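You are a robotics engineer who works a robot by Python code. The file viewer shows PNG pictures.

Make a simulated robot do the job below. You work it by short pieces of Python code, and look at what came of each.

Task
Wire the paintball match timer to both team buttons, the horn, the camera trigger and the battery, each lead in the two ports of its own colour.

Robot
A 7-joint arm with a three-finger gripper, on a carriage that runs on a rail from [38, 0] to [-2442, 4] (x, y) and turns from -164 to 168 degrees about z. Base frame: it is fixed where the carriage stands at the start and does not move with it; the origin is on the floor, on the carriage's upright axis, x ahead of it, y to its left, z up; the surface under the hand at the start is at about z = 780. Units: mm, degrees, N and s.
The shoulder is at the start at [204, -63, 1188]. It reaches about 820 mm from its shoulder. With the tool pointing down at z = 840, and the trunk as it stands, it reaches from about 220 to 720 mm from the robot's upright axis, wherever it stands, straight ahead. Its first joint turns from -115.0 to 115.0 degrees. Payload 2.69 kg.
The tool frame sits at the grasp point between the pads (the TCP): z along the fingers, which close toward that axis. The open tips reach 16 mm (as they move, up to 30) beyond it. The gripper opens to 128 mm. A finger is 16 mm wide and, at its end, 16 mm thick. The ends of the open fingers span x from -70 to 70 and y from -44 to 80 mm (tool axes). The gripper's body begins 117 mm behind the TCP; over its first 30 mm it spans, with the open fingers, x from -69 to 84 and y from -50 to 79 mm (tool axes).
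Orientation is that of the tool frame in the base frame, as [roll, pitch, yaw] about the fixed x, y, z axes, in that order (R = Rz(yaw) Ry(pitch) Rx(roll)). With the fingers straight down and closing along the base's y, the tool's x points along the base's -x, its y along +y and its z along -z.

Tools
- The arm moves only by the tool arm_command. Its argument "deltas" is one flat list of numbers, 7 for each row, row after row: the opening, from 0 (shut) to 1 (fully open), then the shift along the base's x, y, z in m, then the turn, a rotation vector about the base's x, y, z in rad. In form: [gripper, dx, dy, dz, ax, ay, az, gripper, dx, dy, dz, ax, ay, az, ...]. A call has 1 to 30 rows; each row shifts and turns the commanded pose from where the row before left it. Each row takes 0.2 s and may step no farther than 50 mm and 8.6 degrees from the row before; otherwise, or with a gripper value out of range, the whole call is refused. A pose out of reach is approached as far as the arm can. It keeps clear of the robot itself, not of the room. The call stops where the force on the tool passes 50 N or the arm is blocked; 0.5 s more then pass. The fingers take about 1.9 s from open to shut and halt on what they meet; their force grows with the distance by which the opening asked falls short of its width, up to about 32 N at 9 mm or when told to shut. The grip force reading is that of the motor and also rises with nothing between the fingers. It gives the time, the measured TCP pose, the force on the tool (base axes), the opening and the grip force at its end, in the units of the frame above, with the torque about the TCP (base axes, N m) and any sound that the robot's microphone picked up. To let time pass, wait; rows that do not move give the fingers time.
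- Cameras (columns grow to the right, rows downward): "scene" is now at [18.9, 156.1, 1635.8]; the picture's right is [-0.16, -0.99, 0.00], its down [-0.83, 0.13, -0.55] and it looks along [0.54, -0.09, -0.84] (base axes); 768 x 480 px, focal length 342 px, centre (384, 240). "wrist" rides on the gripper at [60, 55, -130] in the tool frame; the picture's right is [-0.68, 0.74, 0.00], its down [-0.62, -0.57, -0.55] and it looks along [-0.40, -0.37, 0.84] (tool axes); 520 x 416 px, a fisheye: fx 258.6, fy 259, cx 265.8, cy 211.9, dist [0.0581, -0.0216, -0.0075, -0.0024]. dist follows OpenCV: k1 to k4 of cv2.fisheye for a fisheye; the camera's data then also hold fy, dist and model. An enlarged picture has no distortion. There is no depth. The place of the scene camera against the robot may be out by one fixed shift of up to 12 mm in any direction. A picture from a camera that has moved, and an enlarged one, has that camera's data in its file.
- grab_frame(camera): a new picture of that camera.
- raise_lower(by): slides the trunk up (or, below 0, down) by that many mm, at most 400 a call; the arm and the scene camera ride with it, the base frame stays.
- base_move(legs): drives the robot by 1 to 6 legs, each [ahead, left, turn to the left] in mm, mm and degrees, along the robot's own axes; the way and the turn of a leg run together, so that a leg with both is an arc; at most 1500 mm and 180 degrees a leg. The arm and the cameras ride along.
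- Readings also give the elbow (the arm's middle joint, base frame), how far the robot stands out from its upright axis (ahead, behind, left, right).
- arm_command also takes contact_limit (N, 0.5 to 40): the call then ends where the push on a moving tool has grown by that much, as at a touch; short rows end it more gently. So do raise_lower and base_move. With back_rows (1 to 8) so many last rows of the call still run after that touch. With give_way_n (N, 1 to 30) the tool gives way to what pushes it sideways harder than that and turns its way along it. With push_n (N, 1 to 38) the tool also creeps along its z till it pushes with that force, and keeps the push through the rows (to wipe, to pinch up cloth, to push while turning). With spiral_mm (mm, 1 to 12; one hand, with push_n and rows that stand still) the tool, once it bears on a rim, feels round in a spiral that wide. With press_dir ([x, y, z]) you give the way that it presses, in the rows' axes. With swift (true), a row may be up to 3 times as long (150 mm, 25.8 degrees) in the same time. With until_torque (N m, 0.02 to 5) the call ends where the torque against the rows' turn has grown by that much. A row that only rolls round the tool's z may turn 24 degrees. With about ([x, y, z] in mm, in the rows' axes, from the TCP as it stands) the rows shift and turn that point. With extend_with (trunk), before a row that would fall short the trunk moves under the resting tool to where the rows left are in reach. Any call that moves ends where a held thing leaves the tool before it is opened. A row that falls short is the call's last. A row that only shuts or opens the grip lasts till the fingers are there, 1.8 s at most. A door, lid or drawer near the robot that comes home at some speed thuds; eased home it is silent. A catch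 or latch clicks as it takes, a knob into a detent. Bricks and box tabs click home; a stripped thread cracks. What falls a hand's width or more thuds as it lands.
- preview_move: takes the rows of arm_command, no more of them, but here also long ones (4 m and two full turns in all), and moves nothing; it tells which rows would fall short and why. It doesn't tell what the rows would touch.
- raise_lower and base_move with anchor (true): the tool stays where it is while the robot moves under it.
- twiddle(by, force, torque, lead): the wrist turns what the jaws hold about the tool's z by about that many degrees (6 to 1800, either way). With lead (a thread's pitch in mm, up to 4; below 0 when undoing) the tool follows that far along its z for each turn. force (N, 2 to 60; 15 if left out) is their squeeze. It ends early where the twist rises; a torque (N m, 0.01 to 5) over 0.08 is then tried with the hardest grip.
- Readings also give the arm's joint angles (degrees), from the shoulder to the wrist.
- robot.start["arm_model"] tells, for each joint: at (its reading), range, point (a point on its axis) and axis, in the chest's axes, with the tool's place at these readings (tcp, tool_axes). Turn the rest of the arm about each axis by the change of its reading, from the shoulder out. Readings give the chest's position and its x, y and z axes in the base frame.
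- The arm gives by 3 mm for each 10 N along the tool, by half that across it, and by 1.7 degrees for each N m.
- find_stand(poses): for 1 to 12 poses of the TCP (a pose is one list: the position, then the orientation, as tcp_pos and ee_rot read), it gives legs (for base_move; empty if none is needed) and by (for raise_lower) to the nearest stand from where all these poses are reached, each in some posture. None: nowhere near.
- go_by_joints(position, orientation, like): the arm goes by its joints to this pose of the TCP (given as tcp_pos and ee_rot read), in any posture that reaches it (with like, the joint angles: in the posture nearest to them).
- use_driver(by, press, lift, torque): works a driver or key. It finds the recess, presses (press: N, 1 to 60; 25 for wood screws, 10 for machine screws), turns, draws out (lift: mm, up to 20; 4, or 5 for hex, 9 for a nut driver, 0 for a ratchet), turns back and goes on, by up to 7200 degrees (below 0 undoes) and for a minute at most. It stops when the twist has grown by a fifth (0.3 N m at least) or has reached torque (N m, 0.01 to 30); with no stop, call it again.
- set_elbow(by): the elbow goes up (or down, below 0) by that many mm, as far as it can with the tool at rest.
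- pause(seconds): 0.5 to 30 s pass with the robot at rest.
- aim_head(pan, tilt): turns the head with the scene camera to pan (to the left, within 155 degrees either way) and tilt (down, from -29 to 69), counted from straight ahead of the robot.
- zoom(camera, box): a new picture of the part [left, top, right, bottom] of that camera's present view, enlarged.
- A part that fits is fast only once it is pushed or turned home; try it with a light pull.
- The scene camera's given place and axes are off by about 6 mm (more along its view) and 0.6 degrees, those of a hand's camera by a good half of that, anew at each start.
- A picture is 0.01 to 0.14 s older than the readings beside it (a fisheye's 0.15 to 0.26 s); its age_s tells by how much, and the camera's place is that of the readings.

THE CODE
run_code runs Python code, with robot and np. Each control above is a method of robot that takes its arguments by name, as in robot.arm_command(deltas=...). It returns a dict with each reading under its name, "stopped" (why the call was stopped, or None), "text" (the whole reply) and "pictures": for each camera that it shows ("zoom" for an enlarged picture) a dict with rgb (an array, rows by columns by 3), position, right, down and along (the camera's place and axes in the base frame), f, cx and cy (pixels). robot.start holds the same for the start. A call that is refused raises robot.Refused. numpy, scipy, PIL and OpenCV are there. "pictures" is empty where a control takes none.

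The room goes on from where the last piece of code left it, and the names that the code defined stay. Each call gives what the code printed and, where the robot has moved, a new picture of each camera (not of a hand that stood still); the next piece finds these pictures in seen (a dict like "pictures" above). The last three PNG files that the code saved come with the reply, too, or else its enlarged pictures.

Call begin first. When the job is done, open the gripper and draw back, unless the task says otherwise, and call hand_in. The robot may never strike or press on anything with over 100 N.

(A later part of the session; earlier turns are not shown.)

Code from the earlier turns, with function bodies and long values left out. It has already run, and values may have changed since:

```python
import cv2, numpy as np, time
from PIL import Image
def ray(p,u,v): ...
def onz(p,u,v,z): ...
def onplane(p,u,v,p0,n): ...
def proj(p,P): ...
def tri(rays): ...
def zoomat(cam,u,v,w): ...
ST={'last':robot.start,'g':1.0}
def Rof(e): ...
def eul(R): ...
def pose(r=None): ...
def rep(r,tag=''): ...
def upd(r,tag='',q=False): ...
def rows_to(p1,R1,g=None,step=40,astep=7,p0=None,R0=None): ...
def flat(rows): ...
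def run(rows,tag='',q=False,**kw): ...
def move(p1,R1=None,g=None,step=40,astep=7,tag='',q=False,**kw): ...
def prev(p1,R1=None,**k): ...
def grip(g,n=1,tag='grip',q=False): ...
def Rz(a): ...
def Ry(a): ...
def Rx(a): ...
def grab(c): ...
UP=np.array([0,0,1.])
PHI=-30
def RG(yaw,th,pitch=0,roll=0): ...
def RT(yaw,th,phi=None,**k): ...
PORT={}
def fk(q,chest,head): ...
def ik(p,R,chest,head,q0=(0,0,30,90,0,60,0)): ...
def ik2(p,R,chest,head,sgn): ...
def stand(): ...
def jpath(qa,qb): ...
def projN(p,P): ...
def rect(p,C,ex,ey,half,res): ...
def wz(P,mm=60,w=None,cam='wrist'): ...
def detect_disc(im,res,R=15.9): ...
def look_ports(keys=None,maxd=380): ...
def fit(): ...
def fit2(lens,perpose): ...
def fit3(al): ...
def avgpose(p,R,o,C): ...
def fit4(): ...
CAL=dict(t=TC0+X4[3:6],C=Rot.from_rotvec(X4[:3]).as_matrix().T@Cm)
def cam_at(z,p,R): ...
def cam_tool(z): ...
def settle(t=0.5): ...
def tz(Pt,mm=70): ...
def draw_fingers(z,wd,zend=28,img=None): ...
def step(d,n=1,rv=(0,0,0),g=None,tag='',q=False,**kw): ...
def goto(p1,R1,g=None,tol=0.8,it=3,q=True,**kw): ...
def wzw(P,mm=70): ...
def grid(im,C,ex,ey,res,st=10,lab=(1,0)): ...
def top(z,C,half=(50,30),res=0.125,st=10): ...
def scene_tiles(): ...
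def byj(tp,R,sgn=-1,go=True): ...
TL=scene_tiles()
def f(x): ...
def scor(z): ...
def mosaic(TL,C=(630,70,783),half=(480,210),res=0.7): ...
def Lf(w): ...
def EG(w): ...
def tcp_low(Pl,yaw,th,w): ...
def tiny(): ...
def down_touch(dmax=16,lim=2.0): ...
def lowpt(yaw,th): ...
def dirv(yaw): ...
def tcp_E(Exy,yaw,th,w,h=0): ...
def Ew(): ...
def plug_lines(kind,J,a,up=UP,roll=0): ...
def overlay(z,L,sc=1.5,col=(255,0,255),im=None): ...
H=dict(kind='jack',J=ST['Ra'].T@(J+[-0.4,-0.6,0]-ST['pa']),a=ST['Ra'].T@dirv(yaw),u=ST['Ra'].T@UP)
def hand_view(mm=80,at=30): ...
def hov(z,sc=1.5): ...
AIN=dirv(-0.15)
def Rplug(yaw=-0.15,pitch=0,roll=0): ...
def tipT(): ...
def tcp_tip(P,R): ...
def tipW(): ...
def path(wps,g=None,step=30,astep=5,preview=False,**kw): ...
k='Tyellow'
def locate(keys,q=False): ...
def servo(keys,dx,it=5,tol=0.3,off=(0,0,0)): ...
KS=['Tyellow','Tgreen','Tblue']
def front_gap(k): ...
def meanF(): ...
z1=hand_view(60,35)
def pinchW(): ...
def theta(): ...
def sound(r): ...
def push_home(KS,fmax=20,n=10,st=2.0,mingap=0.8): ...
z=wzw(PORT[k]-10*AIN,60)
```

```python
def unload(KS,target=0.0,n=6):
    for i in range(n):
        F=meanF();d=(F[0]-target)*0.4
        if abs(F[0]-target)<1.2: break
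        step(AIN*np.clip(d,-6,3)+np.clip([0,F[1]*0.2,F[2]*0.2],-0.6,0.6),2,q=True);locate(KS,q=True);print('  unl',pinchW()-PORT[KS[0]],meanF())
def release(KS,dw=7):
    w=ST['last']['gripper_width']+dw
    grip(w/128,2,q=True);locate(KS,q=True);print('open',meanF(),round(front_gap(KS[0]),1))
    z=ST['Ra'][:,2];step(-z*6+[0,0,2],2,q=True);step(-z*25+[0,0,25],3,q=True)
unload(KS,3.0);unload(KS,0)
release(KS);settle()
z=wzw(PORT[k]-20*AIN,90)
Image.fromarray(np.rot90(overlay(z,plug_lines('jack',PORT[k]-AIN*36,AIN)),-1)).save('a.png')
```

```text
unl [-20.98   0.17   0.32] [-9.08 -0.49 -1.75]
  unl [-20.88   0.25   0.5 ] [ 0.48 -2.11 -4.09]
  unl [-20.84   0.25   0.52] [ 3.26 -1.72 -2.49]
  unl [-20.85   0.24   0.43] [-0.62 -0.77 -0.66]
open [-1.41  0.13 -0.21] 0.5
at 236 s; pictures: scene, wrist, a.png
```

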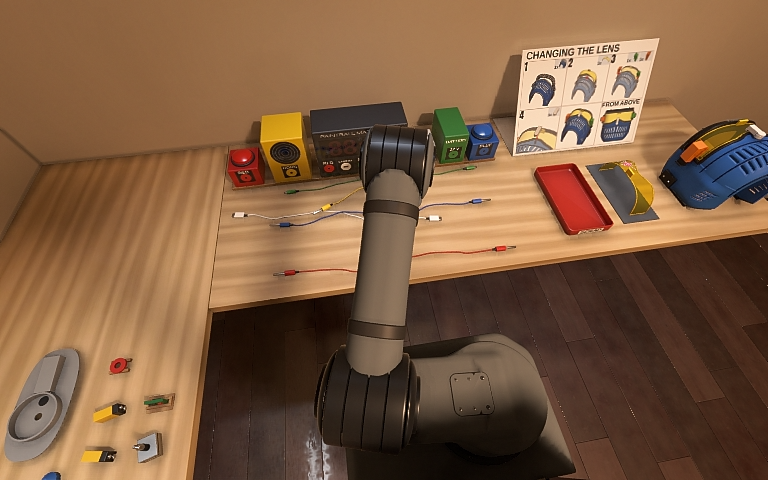

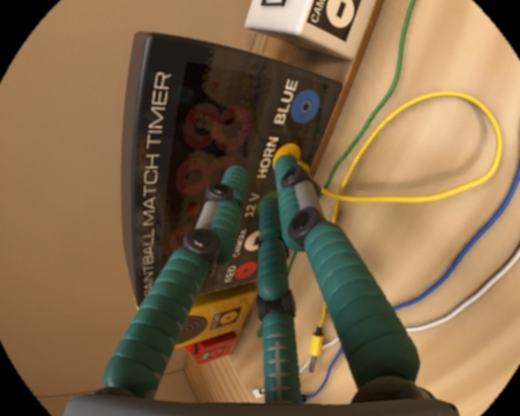

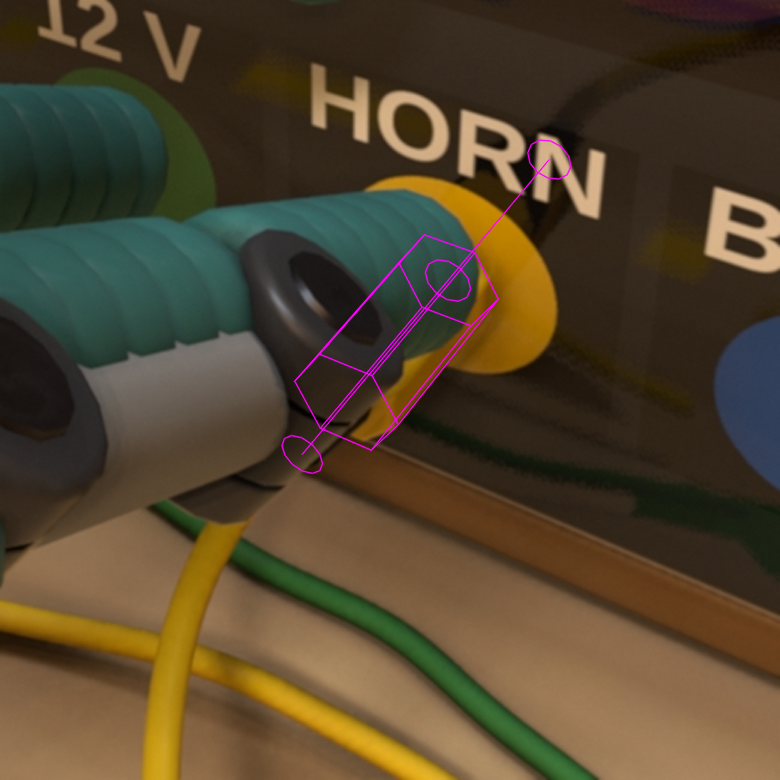

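```python
def scene_tiles(reg=None):
    out=[];s=scor(grab('scene'))
    for x,y in ((700,400),(700,150),(700,-100),(700,-320),(520,380),(520,100),(520,-180)):
        u,v=proj(s,[x,y,790]);out.append(zoomat('scene',u,v+3,175 if x>600 else 200))
    return out
def showmap(name='a.png',C=(625,70,783),half=(470,215),res=0.7):
    global TL
    settle();TL=scene_tiles();Image.fromarray(mosaic(TL,C,half,res)).save(name)
move([680,0,950],RT(0,45,-30),g=6/128,q=True)
byj([670,-380,950],RT(0,45,-30),go=False)
```

```text
[ 45.5    0.    41.14 103.66 -81.18 -34.98 -86.44] 0.0
min [ 670.   -380.    948.35] max [754.08   2.49 953.73]
at 237 s; pictures: scene, wrist
```

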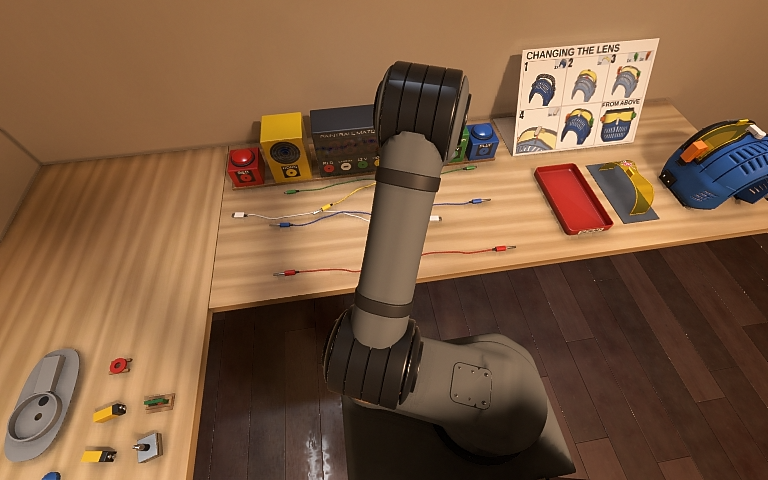

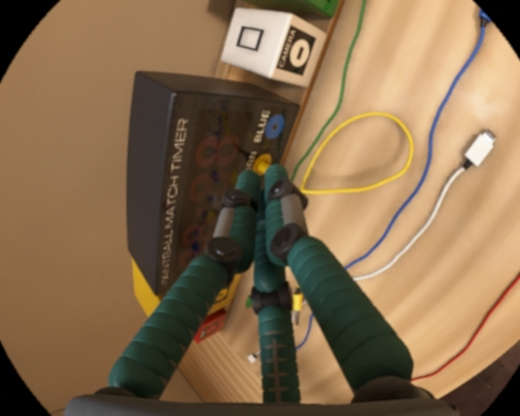

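```python
def byj(tp,R,sgn=-1,xmax=735,zmin=880):
    tp=np.array(tp,float);q,e=ik2(tp,R,*stand(),sgn);q[6]=(q[6]+180)%360-180;q[4]=(q[4]+180)%360-180
    qa=np.array(ST['last']['joint angles']);ps=np.array([fk(qa+(q-qa)*t,*stand())[0] for t in np.linspace(0,1,21)])
    print('byj',q.round(0),round(e,1),'min',ps.min(0),'max',ps.max(0))
    if e<2 and ps[:,0].max()<xmax and ps[:,2].min()>zmin and (np.abs(q[[4,6]])<[162,170]).all():
        r=upd(robot.go_by_joints(position=tp.tolist(),orientation=eul(R).tolist(),like=q.tolist()),q=True);print(r['joint angles'],r['tcp_pos']);return True
    print('byj NOT done');return False
def park(phi=-30):
    move([620,-400,970],RT(0,45,phi),q=True);return byj([620,-400,970],RT(0,45,phi))
park();showmap()
```

```text
byj [ 51.   0.  36. 109. -85. -39. -85.] 0.0 min [ 620.   -406.14  968.53] max [ 643.14 -396.53  973.78]
[49.1, 2.3, 35.5, 109.0, -85.3, -39.1, -84.7] [620.3, -400.6, 969.6]
at 243 s; pictures: scene, wrist, a.png
```

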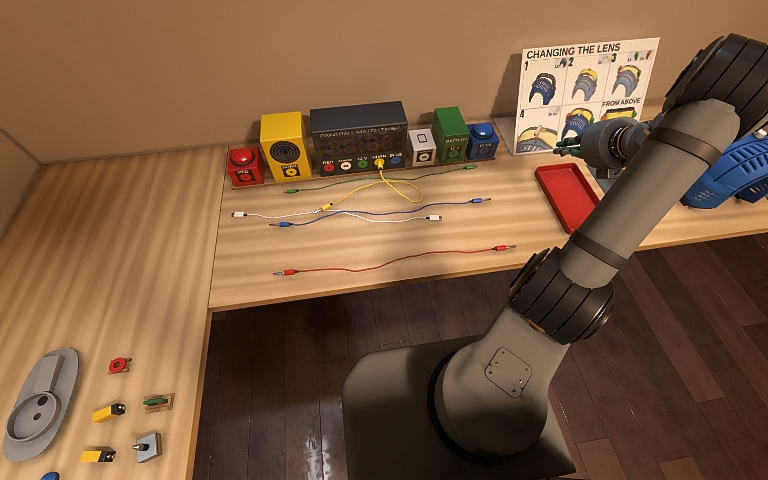

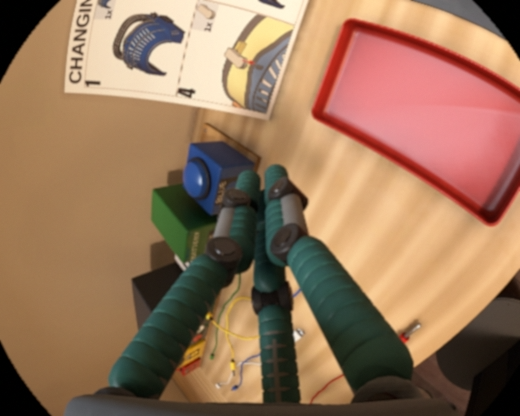

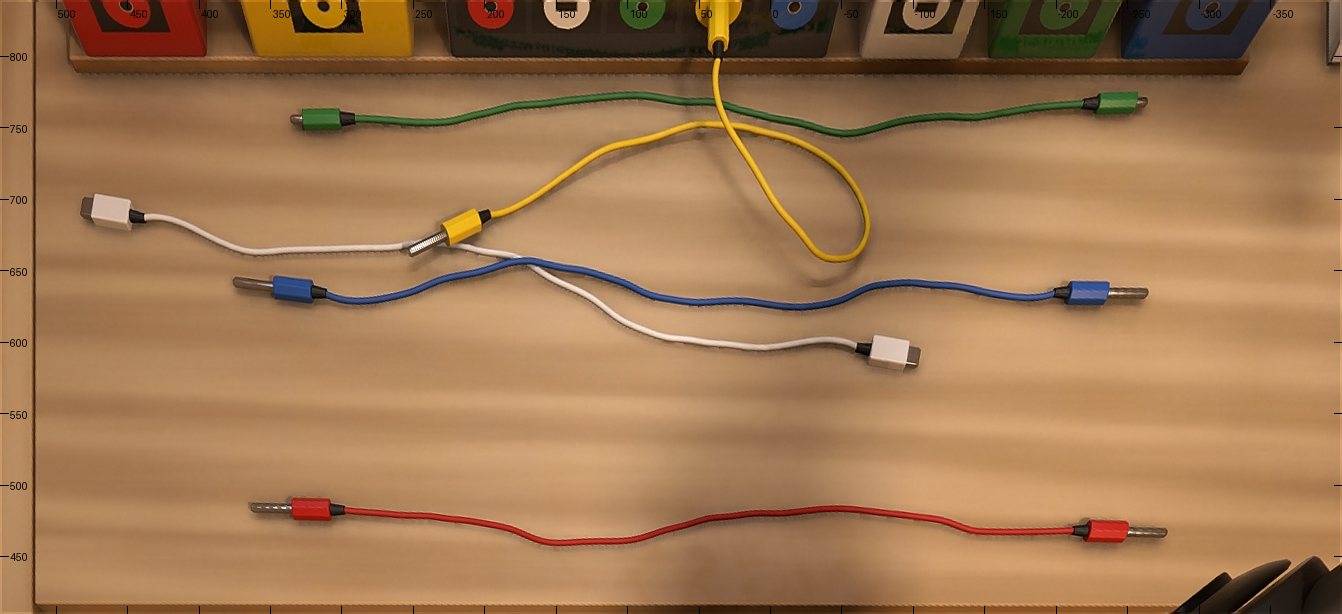

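```python
ZT=779.8
wq=4.0
move(tcp_low([735,-130,ZT+70],0,48,wq),RT(0,48,-30),g=wq/128,q=True)
goto(tcp_low([750,-125,ZT+22],0,48,wq),RT(0,48,-30),q=False)
KS=['Dgreen','Dwhite','Dblue'];locate(KS);print(lowpt(0,48),front_gap('Dwhite'),ST['last']['joint angles'])
z=wzw([760,-160,782],160);Image.fromarray(top(z,[760,-160,782],(80,35),0.2)).save('a.png')
```

```text
at [ 739.   -125.5   829.45] err [ 0.43 -0.5  -0.13] [0.01 0.2  0.22]
loc [ 0.29 -0.12 -0.66] [('Dgreen', 1.0, 15.1), ('Dwhite', 0.76, 14.99)] tip-port [ 16.2   57.16 -17.52]
[ 750.64 -125.62  800.58] 15.730800086390378 [7.3, 13.2, 57.5, 121.8, -5.8, -55.4, -135.0]
at 248 s; pictures: scene, wrist, a.png
```

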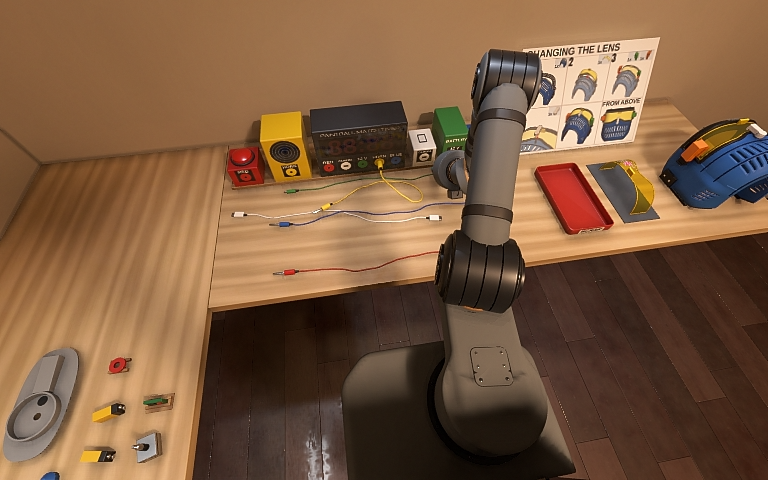

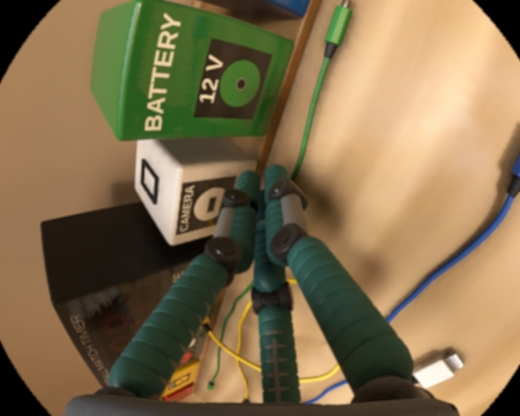

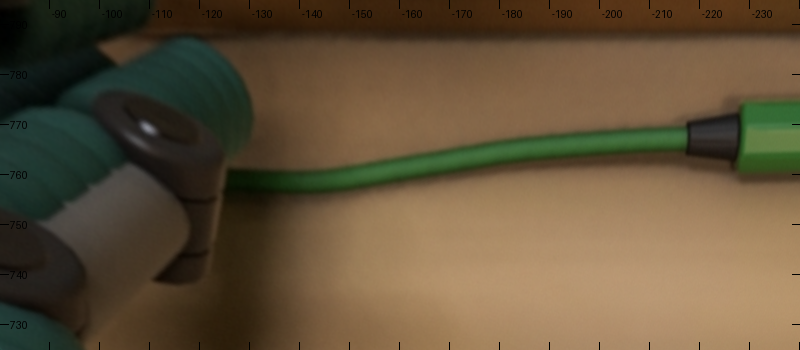

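```python
step([13.5,-7,-8],4,q=True,contact_limit=3);locate(KS,q=True);print(lowpt(0,48),front_gap('Dwhite'))
t,p,R=down_touch(18);print(t,lowpt(0,48),meanF())
r=step([-35,-3,0],7);settle();print(lowpt(0,48),meanF())
z=wzw([750,-200,782],160);Image.fromarray(top(z,[745,-190,782],(90,45),0.25)).save('a.png')
```

```text
[ 764.24 -133.7   792.74] 2.105020132329435
 t 253.4 p [752.3, -134.1, 807.7] e [-151.0, -40.1, -41.0] F [0.5, 1.0, 0.9] T [-0.01, -0.06, 0.0] w 4.2 gf 1.5 stop stopped in row 16: the force on the tool changed by as much as was asked; the commanded pose now lies on the row's line, as far along as the tool got
    ["joints allow a turn about the tool's z of: [300.0, -30.0]", "stopped in row 16: the force on the tool changed by as much as was asked; the commanded pose now lies on the row's line, as far along as the tool got"]
True [ 763.6  -134.66  779.62] [-0.63  0.03  0.79]
 t 255.8 p [717.7, -136.9, 808.6] e [-151.0, -40.0, -41.0] F [0.1, 0.6, 0.8] T [-0.01, -0.03, 0.02] w 3.1 gf 0.0 stop None
    ["joints allow a turn about the tool's z of: [300.0, -30.0]"]
[ 729.3  -137.3   781.07] [0.1  0.37 0.42]
at 256 s; pictures: scene, wrist, a.png
```

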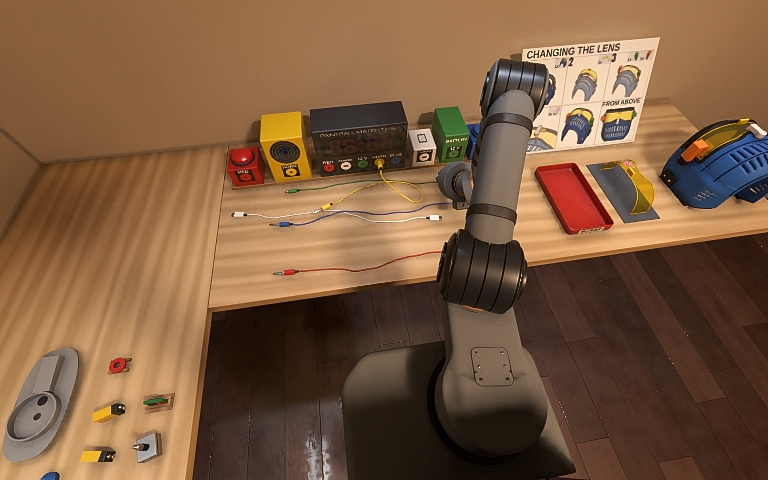

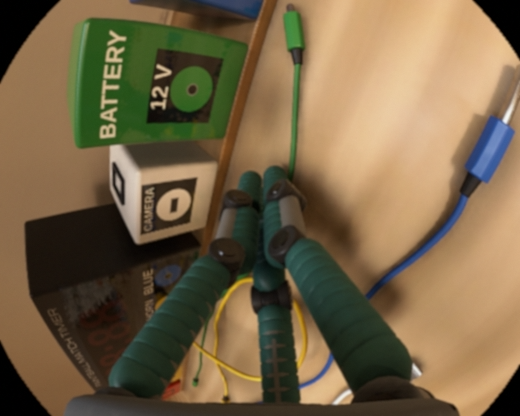

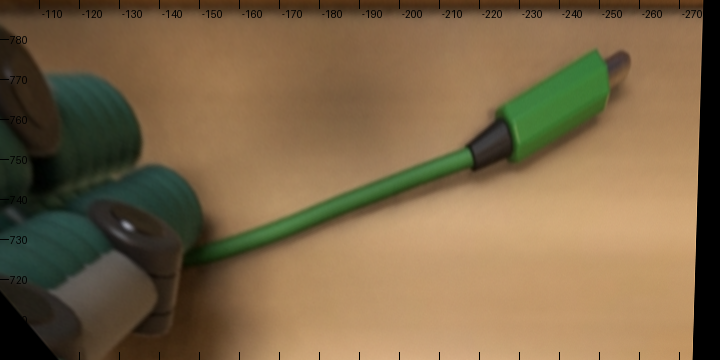

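```python
r=step([-55,-10,-0.8],11,q=True);settle();print(lowpt(0,48),meanF())
step([8,0,2],1,q=True);step([10,0,55],3,q=True)
goto(tcp_low([715,-150,ZT+60],0,40,wq),RT(0,40,-30),it=0);locate(KS,q=True)
z=wzw([730,-220,785],110);print(z['position']);Image.fromarray(top(z,[730,-220,ZT+5.2],(50,40),0.125)).save('a.png')
```

```text
[ 675.3  -145.58  780.68] [1.88 0.55 4.68]
[ 640.62 -227.98  985.02]
at 263 s; pictures: scene, wrist, a.png
```

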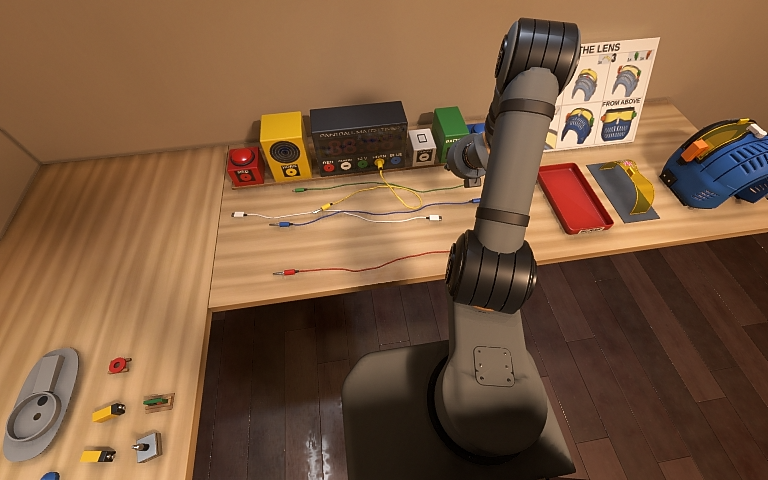

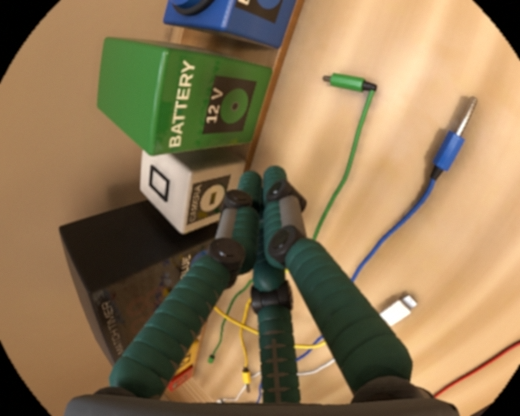

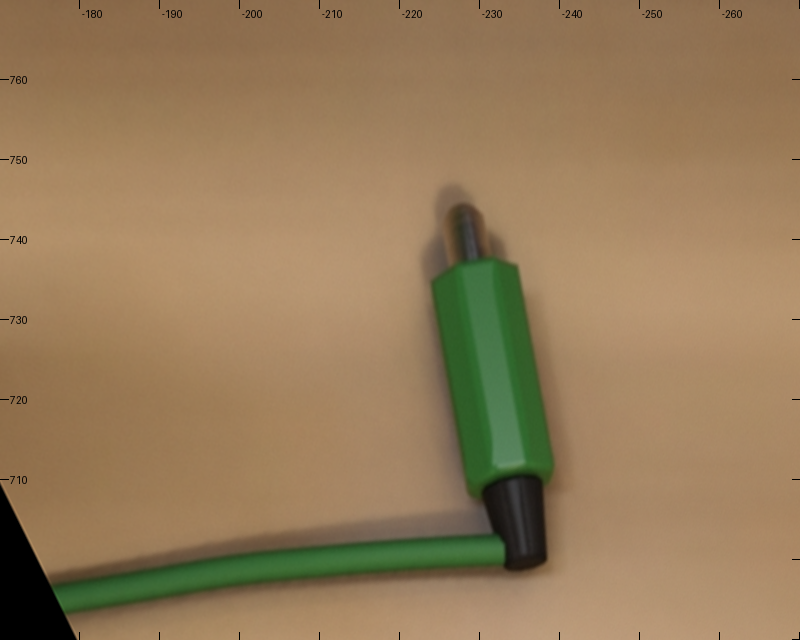

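```python
DIM=dict(jack=dict(W=13,pin=29.5,rp=3.175,h=6.5),barrel=dict(W=11,pin=9.5,rp=2.75,h=5.5),usb=dict(W=16.5,pin=9,rp=6,h=4))
def plug_lines(kind,J,a,up=UP,roll=0):
    D=DIM[kind];a=np.array(a,float);l=np.cross(up,a);l/=np.linalg.norm(l);u=np.cross(a,l);J=np.array(J,float)
    c,s=np.cos(np.radians(roll)),np.sin(np.radians(roll));l,u=c*l+s*u,c*u-s*l
    if kind=='usb': w=D['W']/2;h=D['h'];sec=[(w,h),(-w,h),(-w,-h),(w,-h)];ps=[(6,2.25),(-6,2.25),(-6,-2.25),(6,-2.25)]
    else:
        Rr=D['W']/2/np.cos(np.pi/8);sec=[(Rr*np.cos(t),Rr*np.sin(t)) for t in np.radians(np.arange(22.5,360,45))];ps=[(D['rp']*np.cos(t),D['rp']*np.sin(t)) for t in np.radians(np.arange(0,360,30))]
    rs=[(2.7*np.cos(t),2.7*np.sin(t)) for t in np.radians(np.arange(0,360,30))]
    ring=lambda S,x:[J+a*x+l*p+u*q for p,q in S]
    L=[]
    for S,x in ((sec,10),(sec,36),(ps,36+D['pin']),(rs,0)):
        r_=ring(S,x);L+=[(r_[i],r_[(i+1)%len(r_)]) for i in range(len(r_))]
    L+=list(zip(ring(sec,10),ring(sec,36)))
    if kind=='usb': L+=list(zip(ring(ps,36),ring(ps,36+D['pin'])))
    else: L.append((J+36*a,J+a*(36+D['pin'])))
    return L
def wof(gap): return 2*((gap+16)/np.sqrt(3)-8)
PK={}
def rot_view(im): return np.rot90(im,-1 if PHI==-30 else 0)
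def setplug(kind,Jxy,Txy,th,e=15.0):
    d=np.array(Txy,float)-Jxy;yaw=np.degrees(np.arctan2(d[1],d[0]));Ln=36+DIM[kind]['pin']
    mid=(np.array(Txy,float)+Jxy)/2;J=np.r_[mid,ZT+DIM[kind]['h']]-dirv(yaw)*Ln/2
    PK.update(kind=kind,J=J,yaw=yaw,th=th,e=e,w0=wof(DIM[kind]['W']),wo=wof(DIM[kind]['W']+8));print('len',np.linalg.norm(d),'yaw',yaw,'J',J)
def pk_pose(h):
    # placed so that the finger ends are at e once closed
    p=tcp_E(PK['J']+PK['e']*dirv(PK['yaw']),PK['yaw'],PK['th'],PK['w0']);p[2]=tcp_E([0,0],PK['yaw'],PK['th'],PK['wo'],h)[2]
    return p,RT(PK['yaw'],PK['th'])
def pk_view(mm=80):
    z=wzw(PK['J']+25*dirv(PK['yaw']),mm);return rot_view(overlay(z,plug_lines(PK['kind'],PK['J'],dirv(PK['yaw']))))
def hover():
    move(*pk_pose(55),g=PK['wo']/128,q=True);goto(*pk_pose(18),q=False);print(ST['last']['joint angles'])
    Image.fromarray(pk_view()).save('a.png')
setplug('barrel',[699.8,-235.9],[744.3,-228.0],48,14.5)
a=overlay(z,plug_lines('barrel',PK['J'],dirv(PK['yaw'])))
hover();Image.fromarray(np.hstack([rot_view(a),pk_view()])).save('a.png')
```

```text
len 45.19579626469701 yaw 10.066729618855167 J [ 699.65 -235.93  785.3 ]
at [ 697.57 -235.15  830.21] err [-0.64  1.04 -0.65] [-0.05  0.18  0.04]
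[28.0, 9.4, 58.4, 114.6, -39.3, -50.9, -129.1]
at 269 s; pictures: scene, wrist, a.png
```

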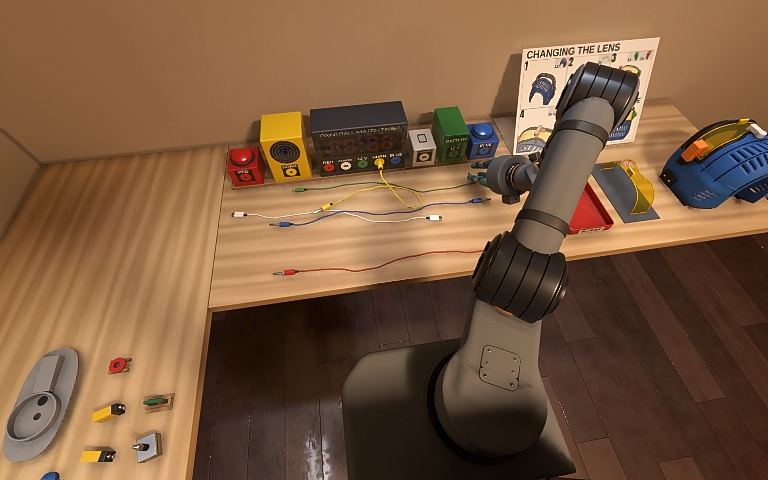

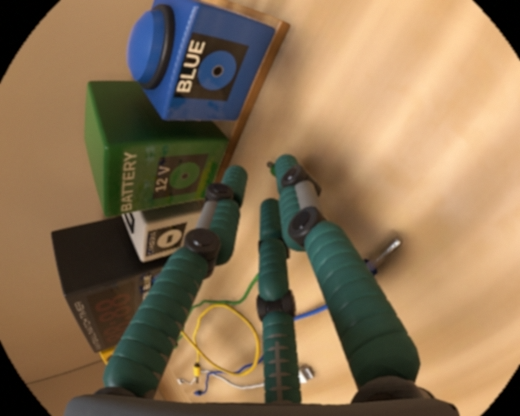

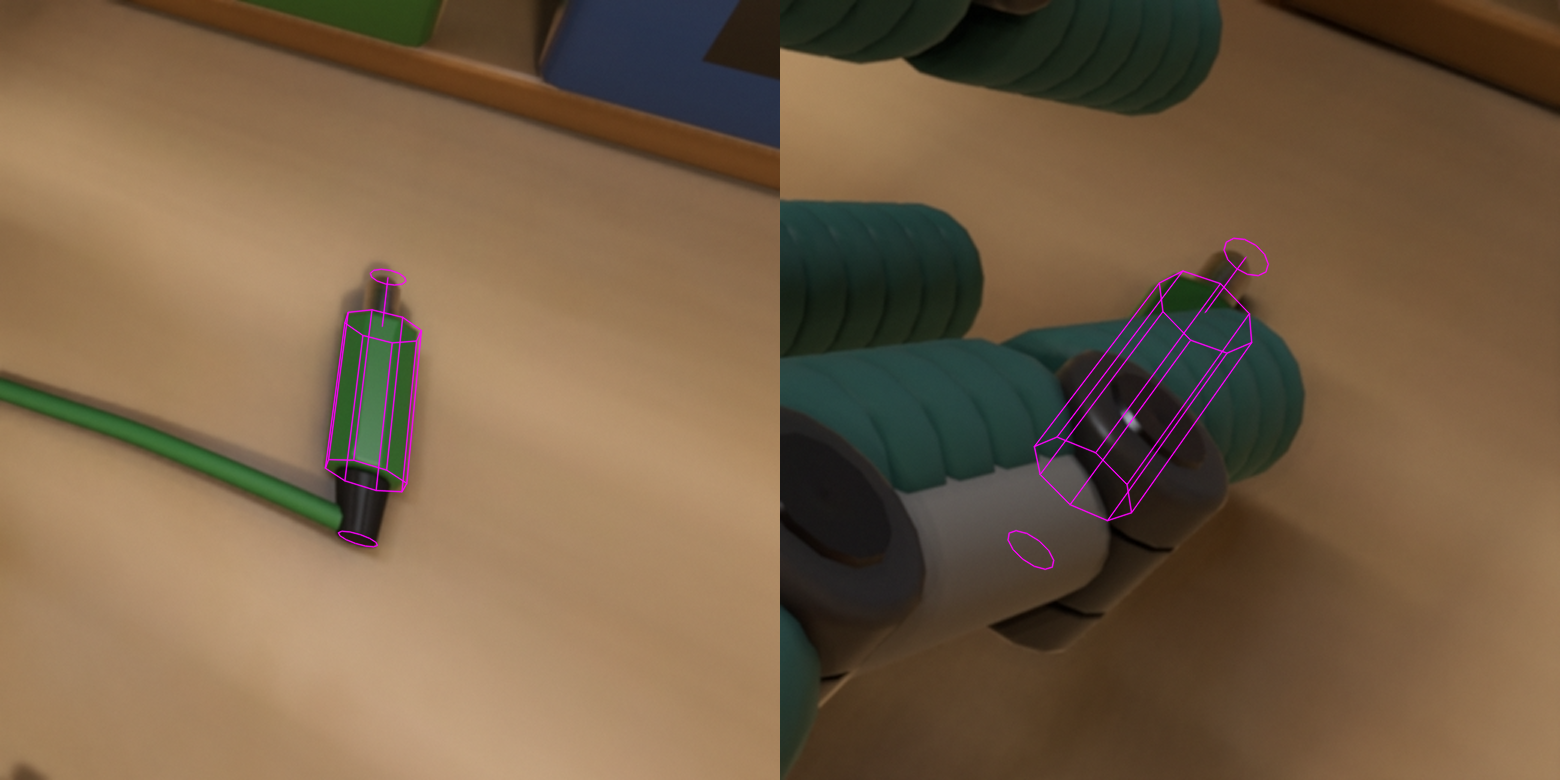

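```python
def grasp():
    settle();p,_=pk_pose(7);e=p-ST['pa'];step(e,3,q=True);settle()
    e=p-ST['pa'];e[2]=0
    r=step(np.r_[e[:2],-12],12,contact_limit=2,q=True);settle();print('touch',r['stopped'] is not None,Ew())
    w1=PK['w0']+2.0;drop=(PK['wo']-w1)/4*np.sin(np.radians(PK['th']))
    step([0,0,-drop*0.7],3,g=w1/128,q=True)
    r=step([0,0,-4],4,contact_limit=2,q=True);settle()
    step([0,0,-0.9],1,q=True);settle();print('pre',meanF(),ST['last']['gripper_width'])
    grip(0.0,3,q=True);settle()
    a=dirv(PK['yaw']);E=Ew()-PK['J'];print('closed w',ST['last']['gripper_width'],'F',meanF(),'E along/left/z',E@a,E@np.cross(UP,a),Ew()[2]-ZT)
    # nominal in-hand model: centred in the pinch
    G=ST['Ra']@Rz(PHI-90);aw=np.cross(G[:,0],UP);aw/=np.linalg.norm(aw);Jw=Ew()-aw*(E@a);Jw[2]=Ew()[2]-8*np.sin(np.radians(PK['th']))+DIM[PK['kind']]['h']
    H.update(kind=PK['kind'],J=ST['Ra'].T@(Jw-ST['pa']),a=ST['Ra'].T@aw,u=ST['Ra'].T@UP)
    return hand_view(60,28)
def hov(z,sc=1.5): return rot_view(overlay(z,plug_lines(H['kind'],H['J'],H['a'],H['u']),sc))
_rep=rep
def rep(r,tag=''):
    st=r['stopped']
    if st and 'force on the tool changed' in st: return
    print(tag,'p',r['tcp_pos'],'F',r['ft_force'],'w',r['gripper_width'],'stop',st,[l for l in r['text'].split('\n') if l.startswith('heard')])
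z0=grasp()
step([0,0,10],4,q=True);step([0,0,30],3);settle(1);print(ST['last']['gripper_width'])
z1=hand_view(60,28);Image.fromarray(np.hstack([hov(z0),hov(z1)])).save('a.png')
```

```text
touch True [ 713.02 -232.78  786.2 ]
pre [ 0.35 -0.26  1.99] 17.1
closed w 15.0 F [-0.6   0.24  1.09] E along/left/z 13.886742307149376 -1.0439233602955404 5.793215763820626
 p [697.6, -238.4, 843.7] F [0.5, 0.2, -0.1] w 2.3 stop stopped in row 3: the held thing left the tool; the commanded pose is now the measured one []
2.3
at 282 s; pictures: scene, wrist, a.png
```

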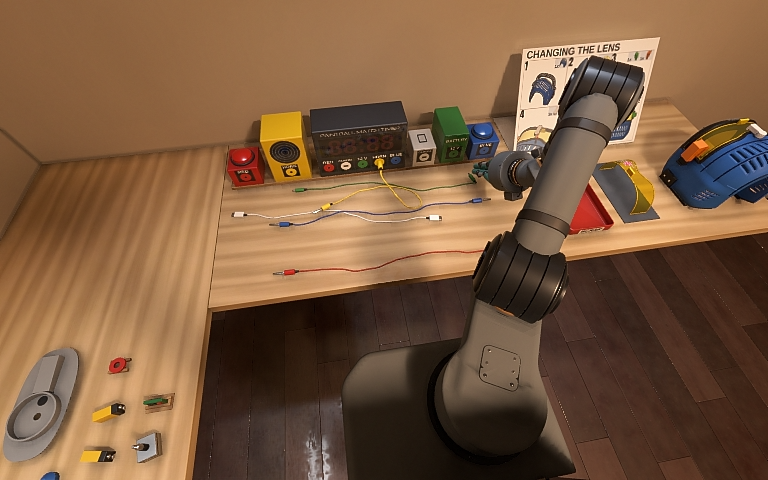

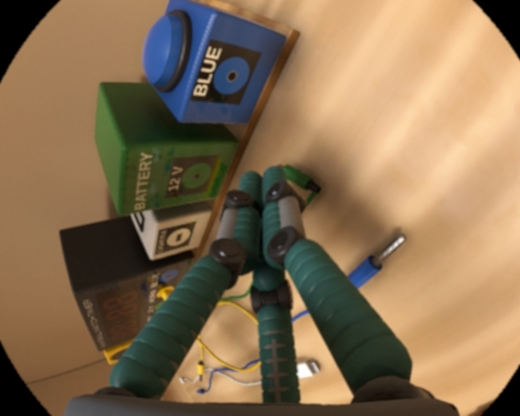

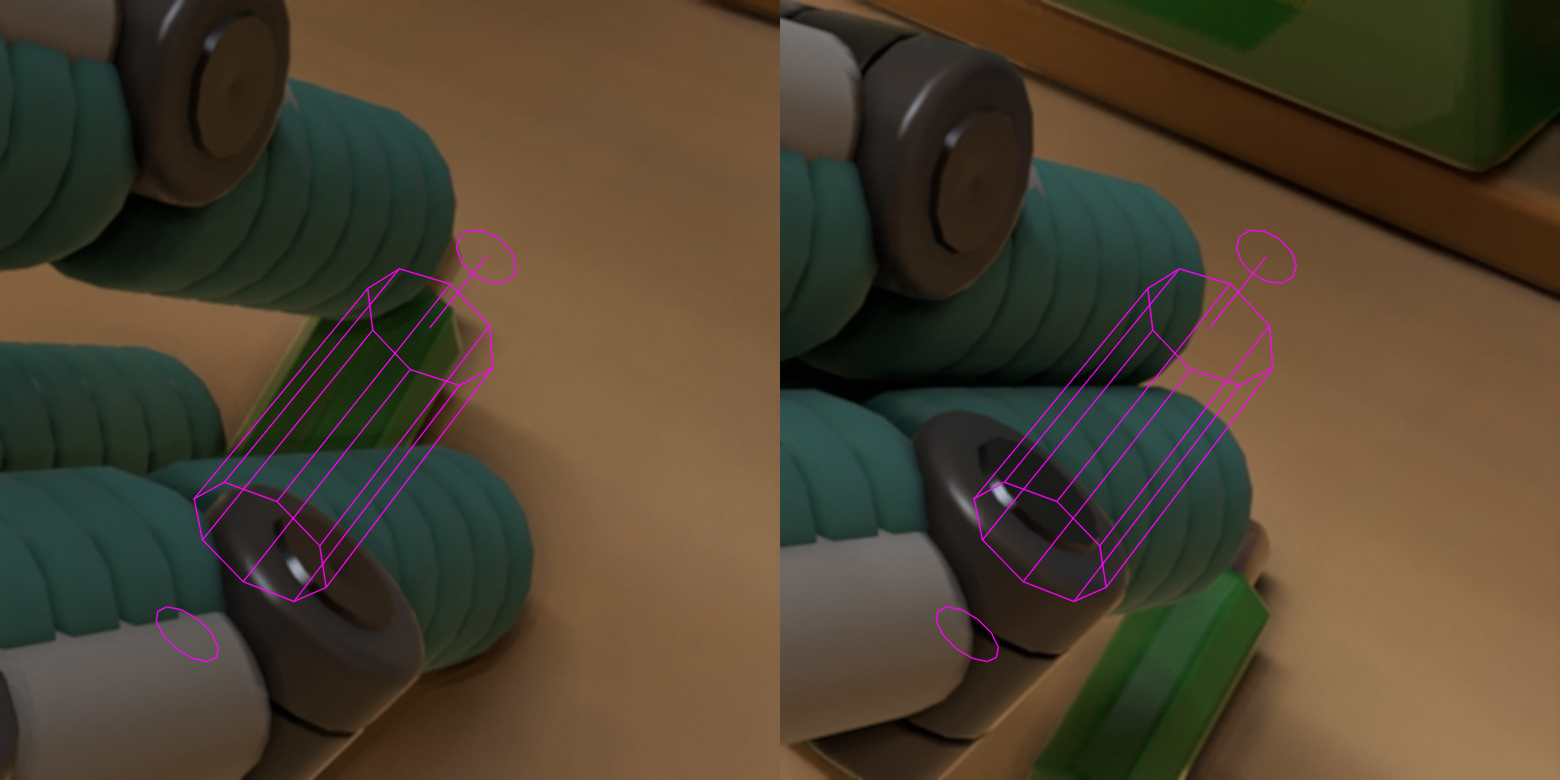

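```python
def view_plug(C,kind,yaw=0,th=40,keys=None,half=(45,40),h=65):
    "put the camera above C (a little behind), and rectify"
    R=RT(yaw,th);G=RG(yaw,th);side=-1 if PHI==-30 else 1
    cam=np.r_[C[0],C[1],0]-dirv(yaw)*70+np.cross(UP,dirv(yaw))*side*5
    p=cam-R@CAL['t'];p[2]=tcp_low([0,0,ZT+h],yaw,th,ST['last']['gripper_width'])[2]
    goto(p,R,it=0)
    if keys: locate(keys,q=True)
    else: settle()
    Cc=[C[0],C[1],ZT+DIM[kind]['h']];z=wzw(Cc,115);ST['pz']=z
    Image.fromarray(top(z,Cc,half,0.125)).save('a.png');print(ST['last']['joint angles'])
step([-5,0,25],2,g=0.1,q=True)
view_plug([722,-232],'barrel',0,36,KS)
```

```text
[15.3, 6.0, 41.7, 120.6, -31.6, -23.4, -125.8]
at 285 s; pictures: scene, wrist, a.png
```

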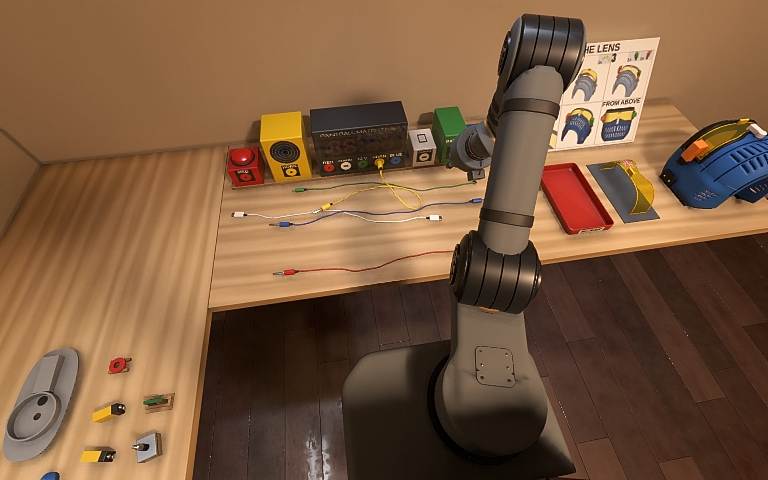

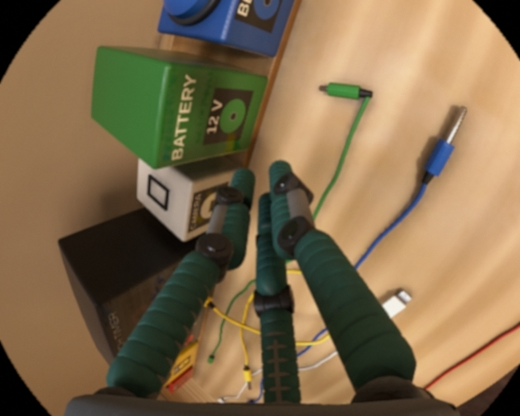

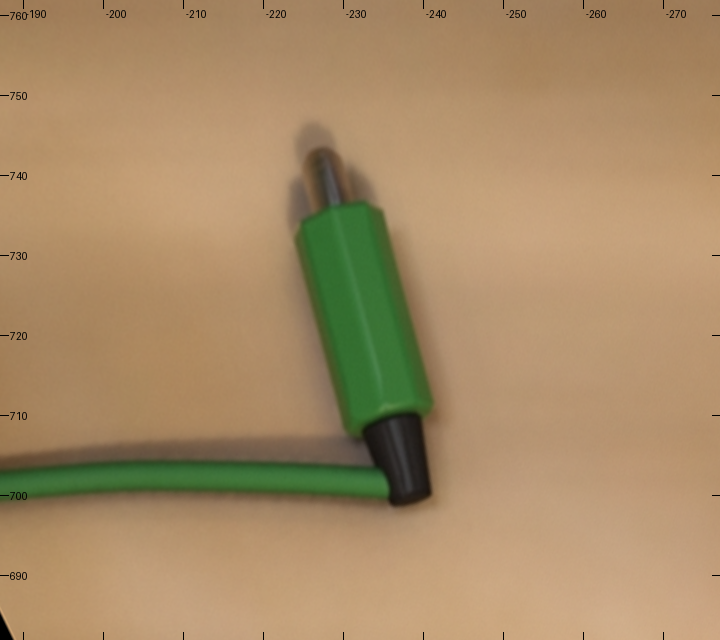

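```python
setplug('barrel',[699.8,-238.6],[743.3,-227.2],34,15.0)
hover()
z0=grasp()
step([0,0,4],4,q=True);settle(1.5);print(ST['last']['gripper_width'])
z1=hand_view(60,28);Image.fromarray(np.hstack([hov(z0),hov(z1)])).save('a.png')
```

```text
len 44.96898931486008 yaw 14.685197037121528 J [ 699.54 -238.67  785.3 ]
at [ 703.95 -238.76  833.08] err [-0.94 -1.49  0.85] [-0.33 -0.38 -0.01]
[35.5, -5.9, 54.0, 101.6, -81.3, -26.6, -94.2]
touch True [ 712.91 -234.11  787.42]
pre [0.16 0.21 2.19] 16.8
closed w 15.3 F [0.13 0.14 1.87] E along/left/z 15.799171053672282 1.1529909088466177 7.866349911447514
15.3
at 303 s; pictures: scene, wrist, a.png
```

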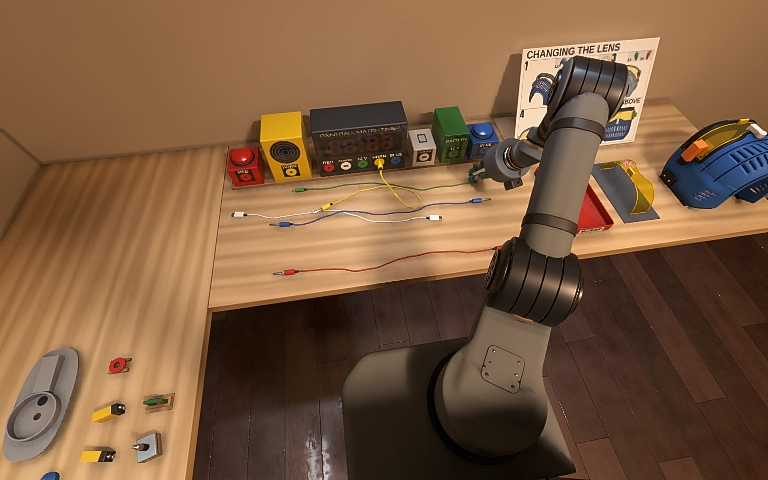

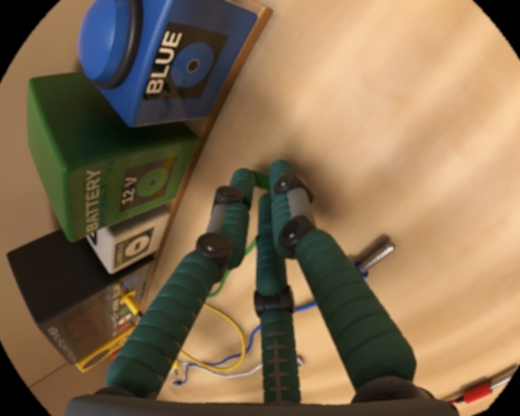

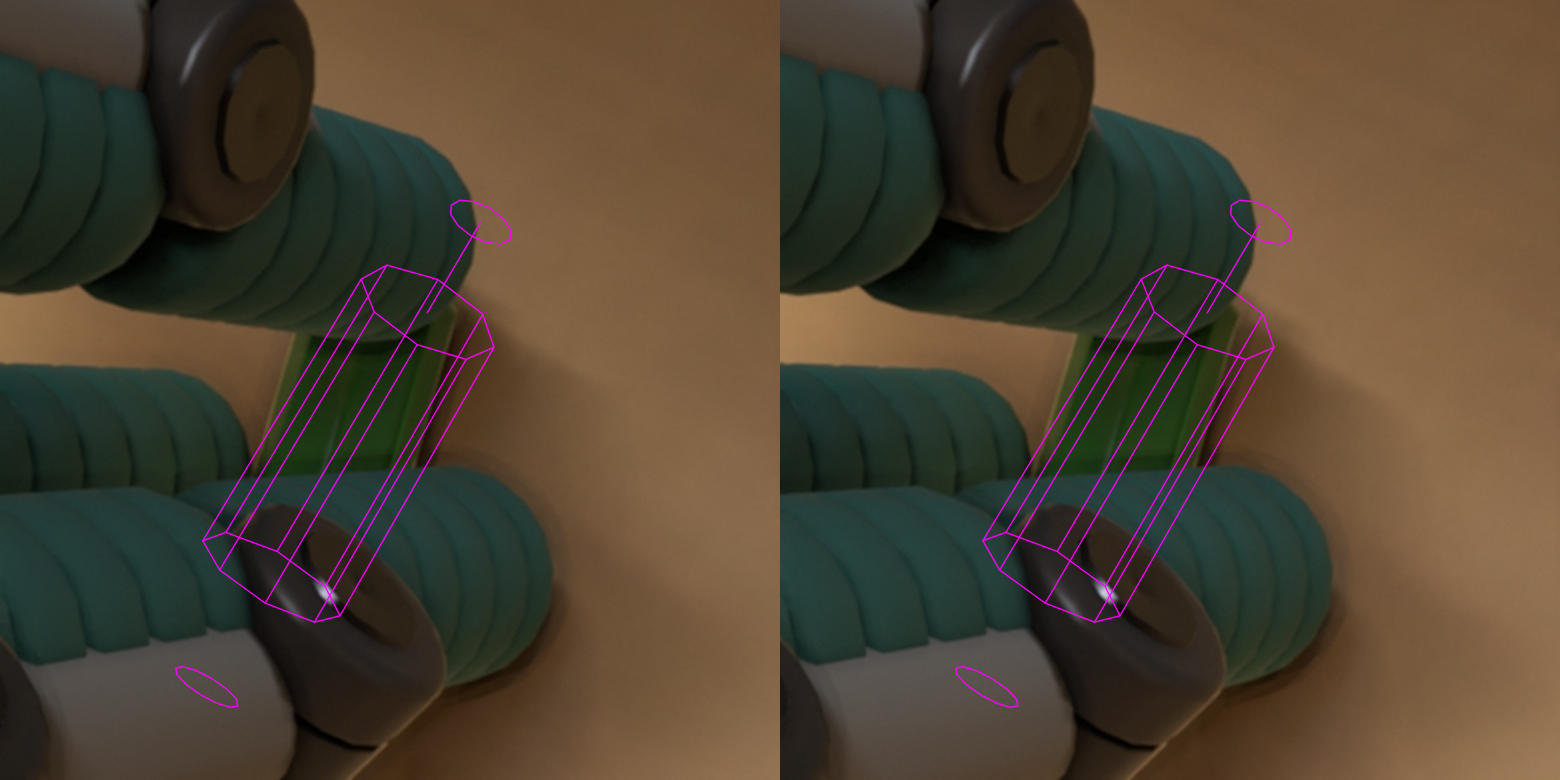

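```python
print(Ew(),theta(),meanF(),ST['last']['tcp_pos'],ST['last']['ee_rot'])
s=scor(grab('scene'));z=scor(wz(Ew(),130,s,'scene'))
im=z['rgb'].copy()
Jw=ST['pa']+ST['Ra']@H['J'];im2=overlay(z,plug_lines('barrel',Jw,ST['Ra']@H['a']),1.0)
Image.fromarray(np.hstack([im,im2])).save('a.png')
```

```text
[ 714.1  -234.05  790.6 ] 33.826629655785396 [-0.06 -0.02 -0.04] [705.2, -235.9, 818.8] [-161.1, -28.6, -20.3]
at 303 s; pictures: a.png
```

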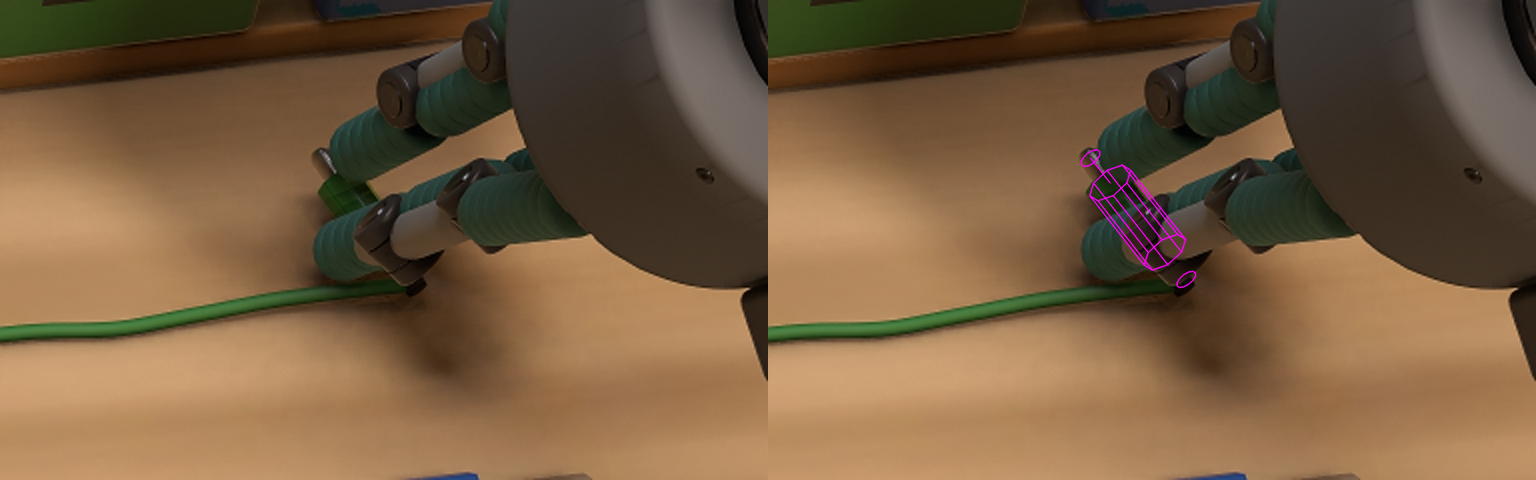

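```python
w=ST['last']['gripper_width']
step([0,0,8],3,q=True)
wp=[(tcp_E([712,-262],-20,34,w,16),RT(-20,34)),(tcp_E([708,-300],-55,34,w,14),RT(-55,34))]
r=path(wp,step=10,astep=4);print(r['joint angles'])
settle();t,p,R=down_touch(18,1.5);print(t,Ew(),ST['last']['gripper_width'])
z1=hand_view(60,28)
s=scor(grab('scene'));z=scor(wz(Ew(),130,s,'scene'))
Image.fromarray(hov(z1)).save('a.png')
```

```text
p [703.0, -290.7, 826.0] F [-0.4, 0.8, -0.1] w 15.3 stop None []
[-45.0, 79.0, 71.5, 55.6, -37.2, 27.4, -111.4]
True [ 707.83 -299.53  786.9 ] 15.3
at 313 s; pictures: scene, wrist, a.png
```

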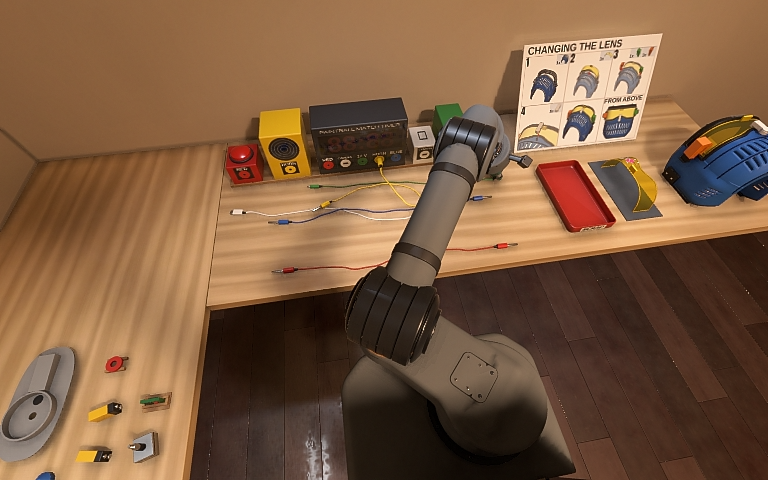

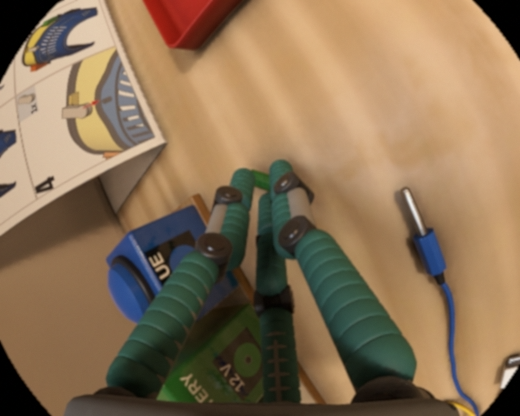

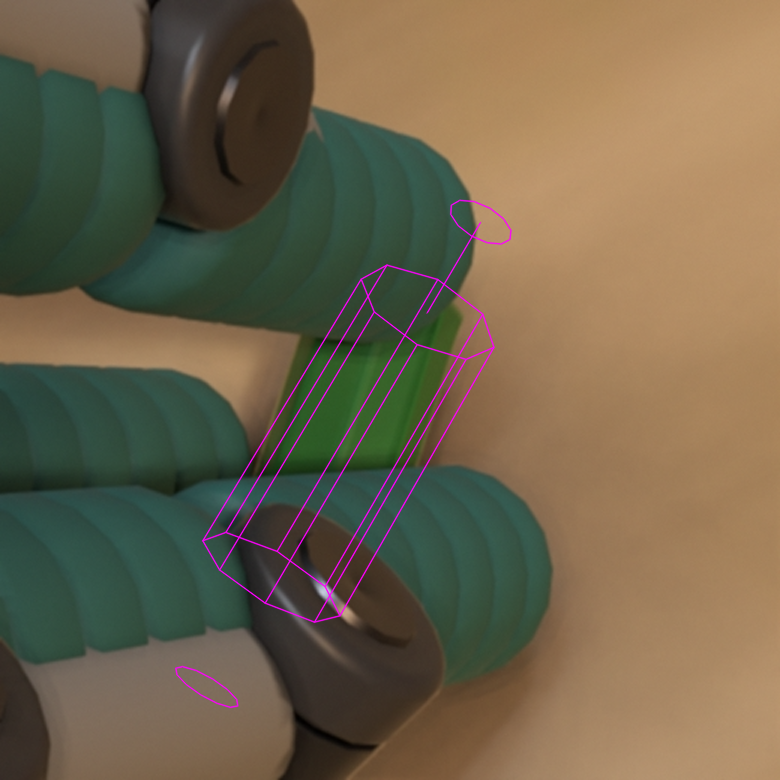

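```python
step([0,0,1.0],2,g=PK['wo']/128,q=True);grip(PK['wo']/128,2,q=True)
step([0,0,30],3,q=True)
view_plug([715,-308],'barrel',-55,34)
```

```text
[-35.7, 61.2, 68.0, 49.9, -39.3, 41.3, -111.7]
at 317 s; pictures: scene, wrist, a.png
```

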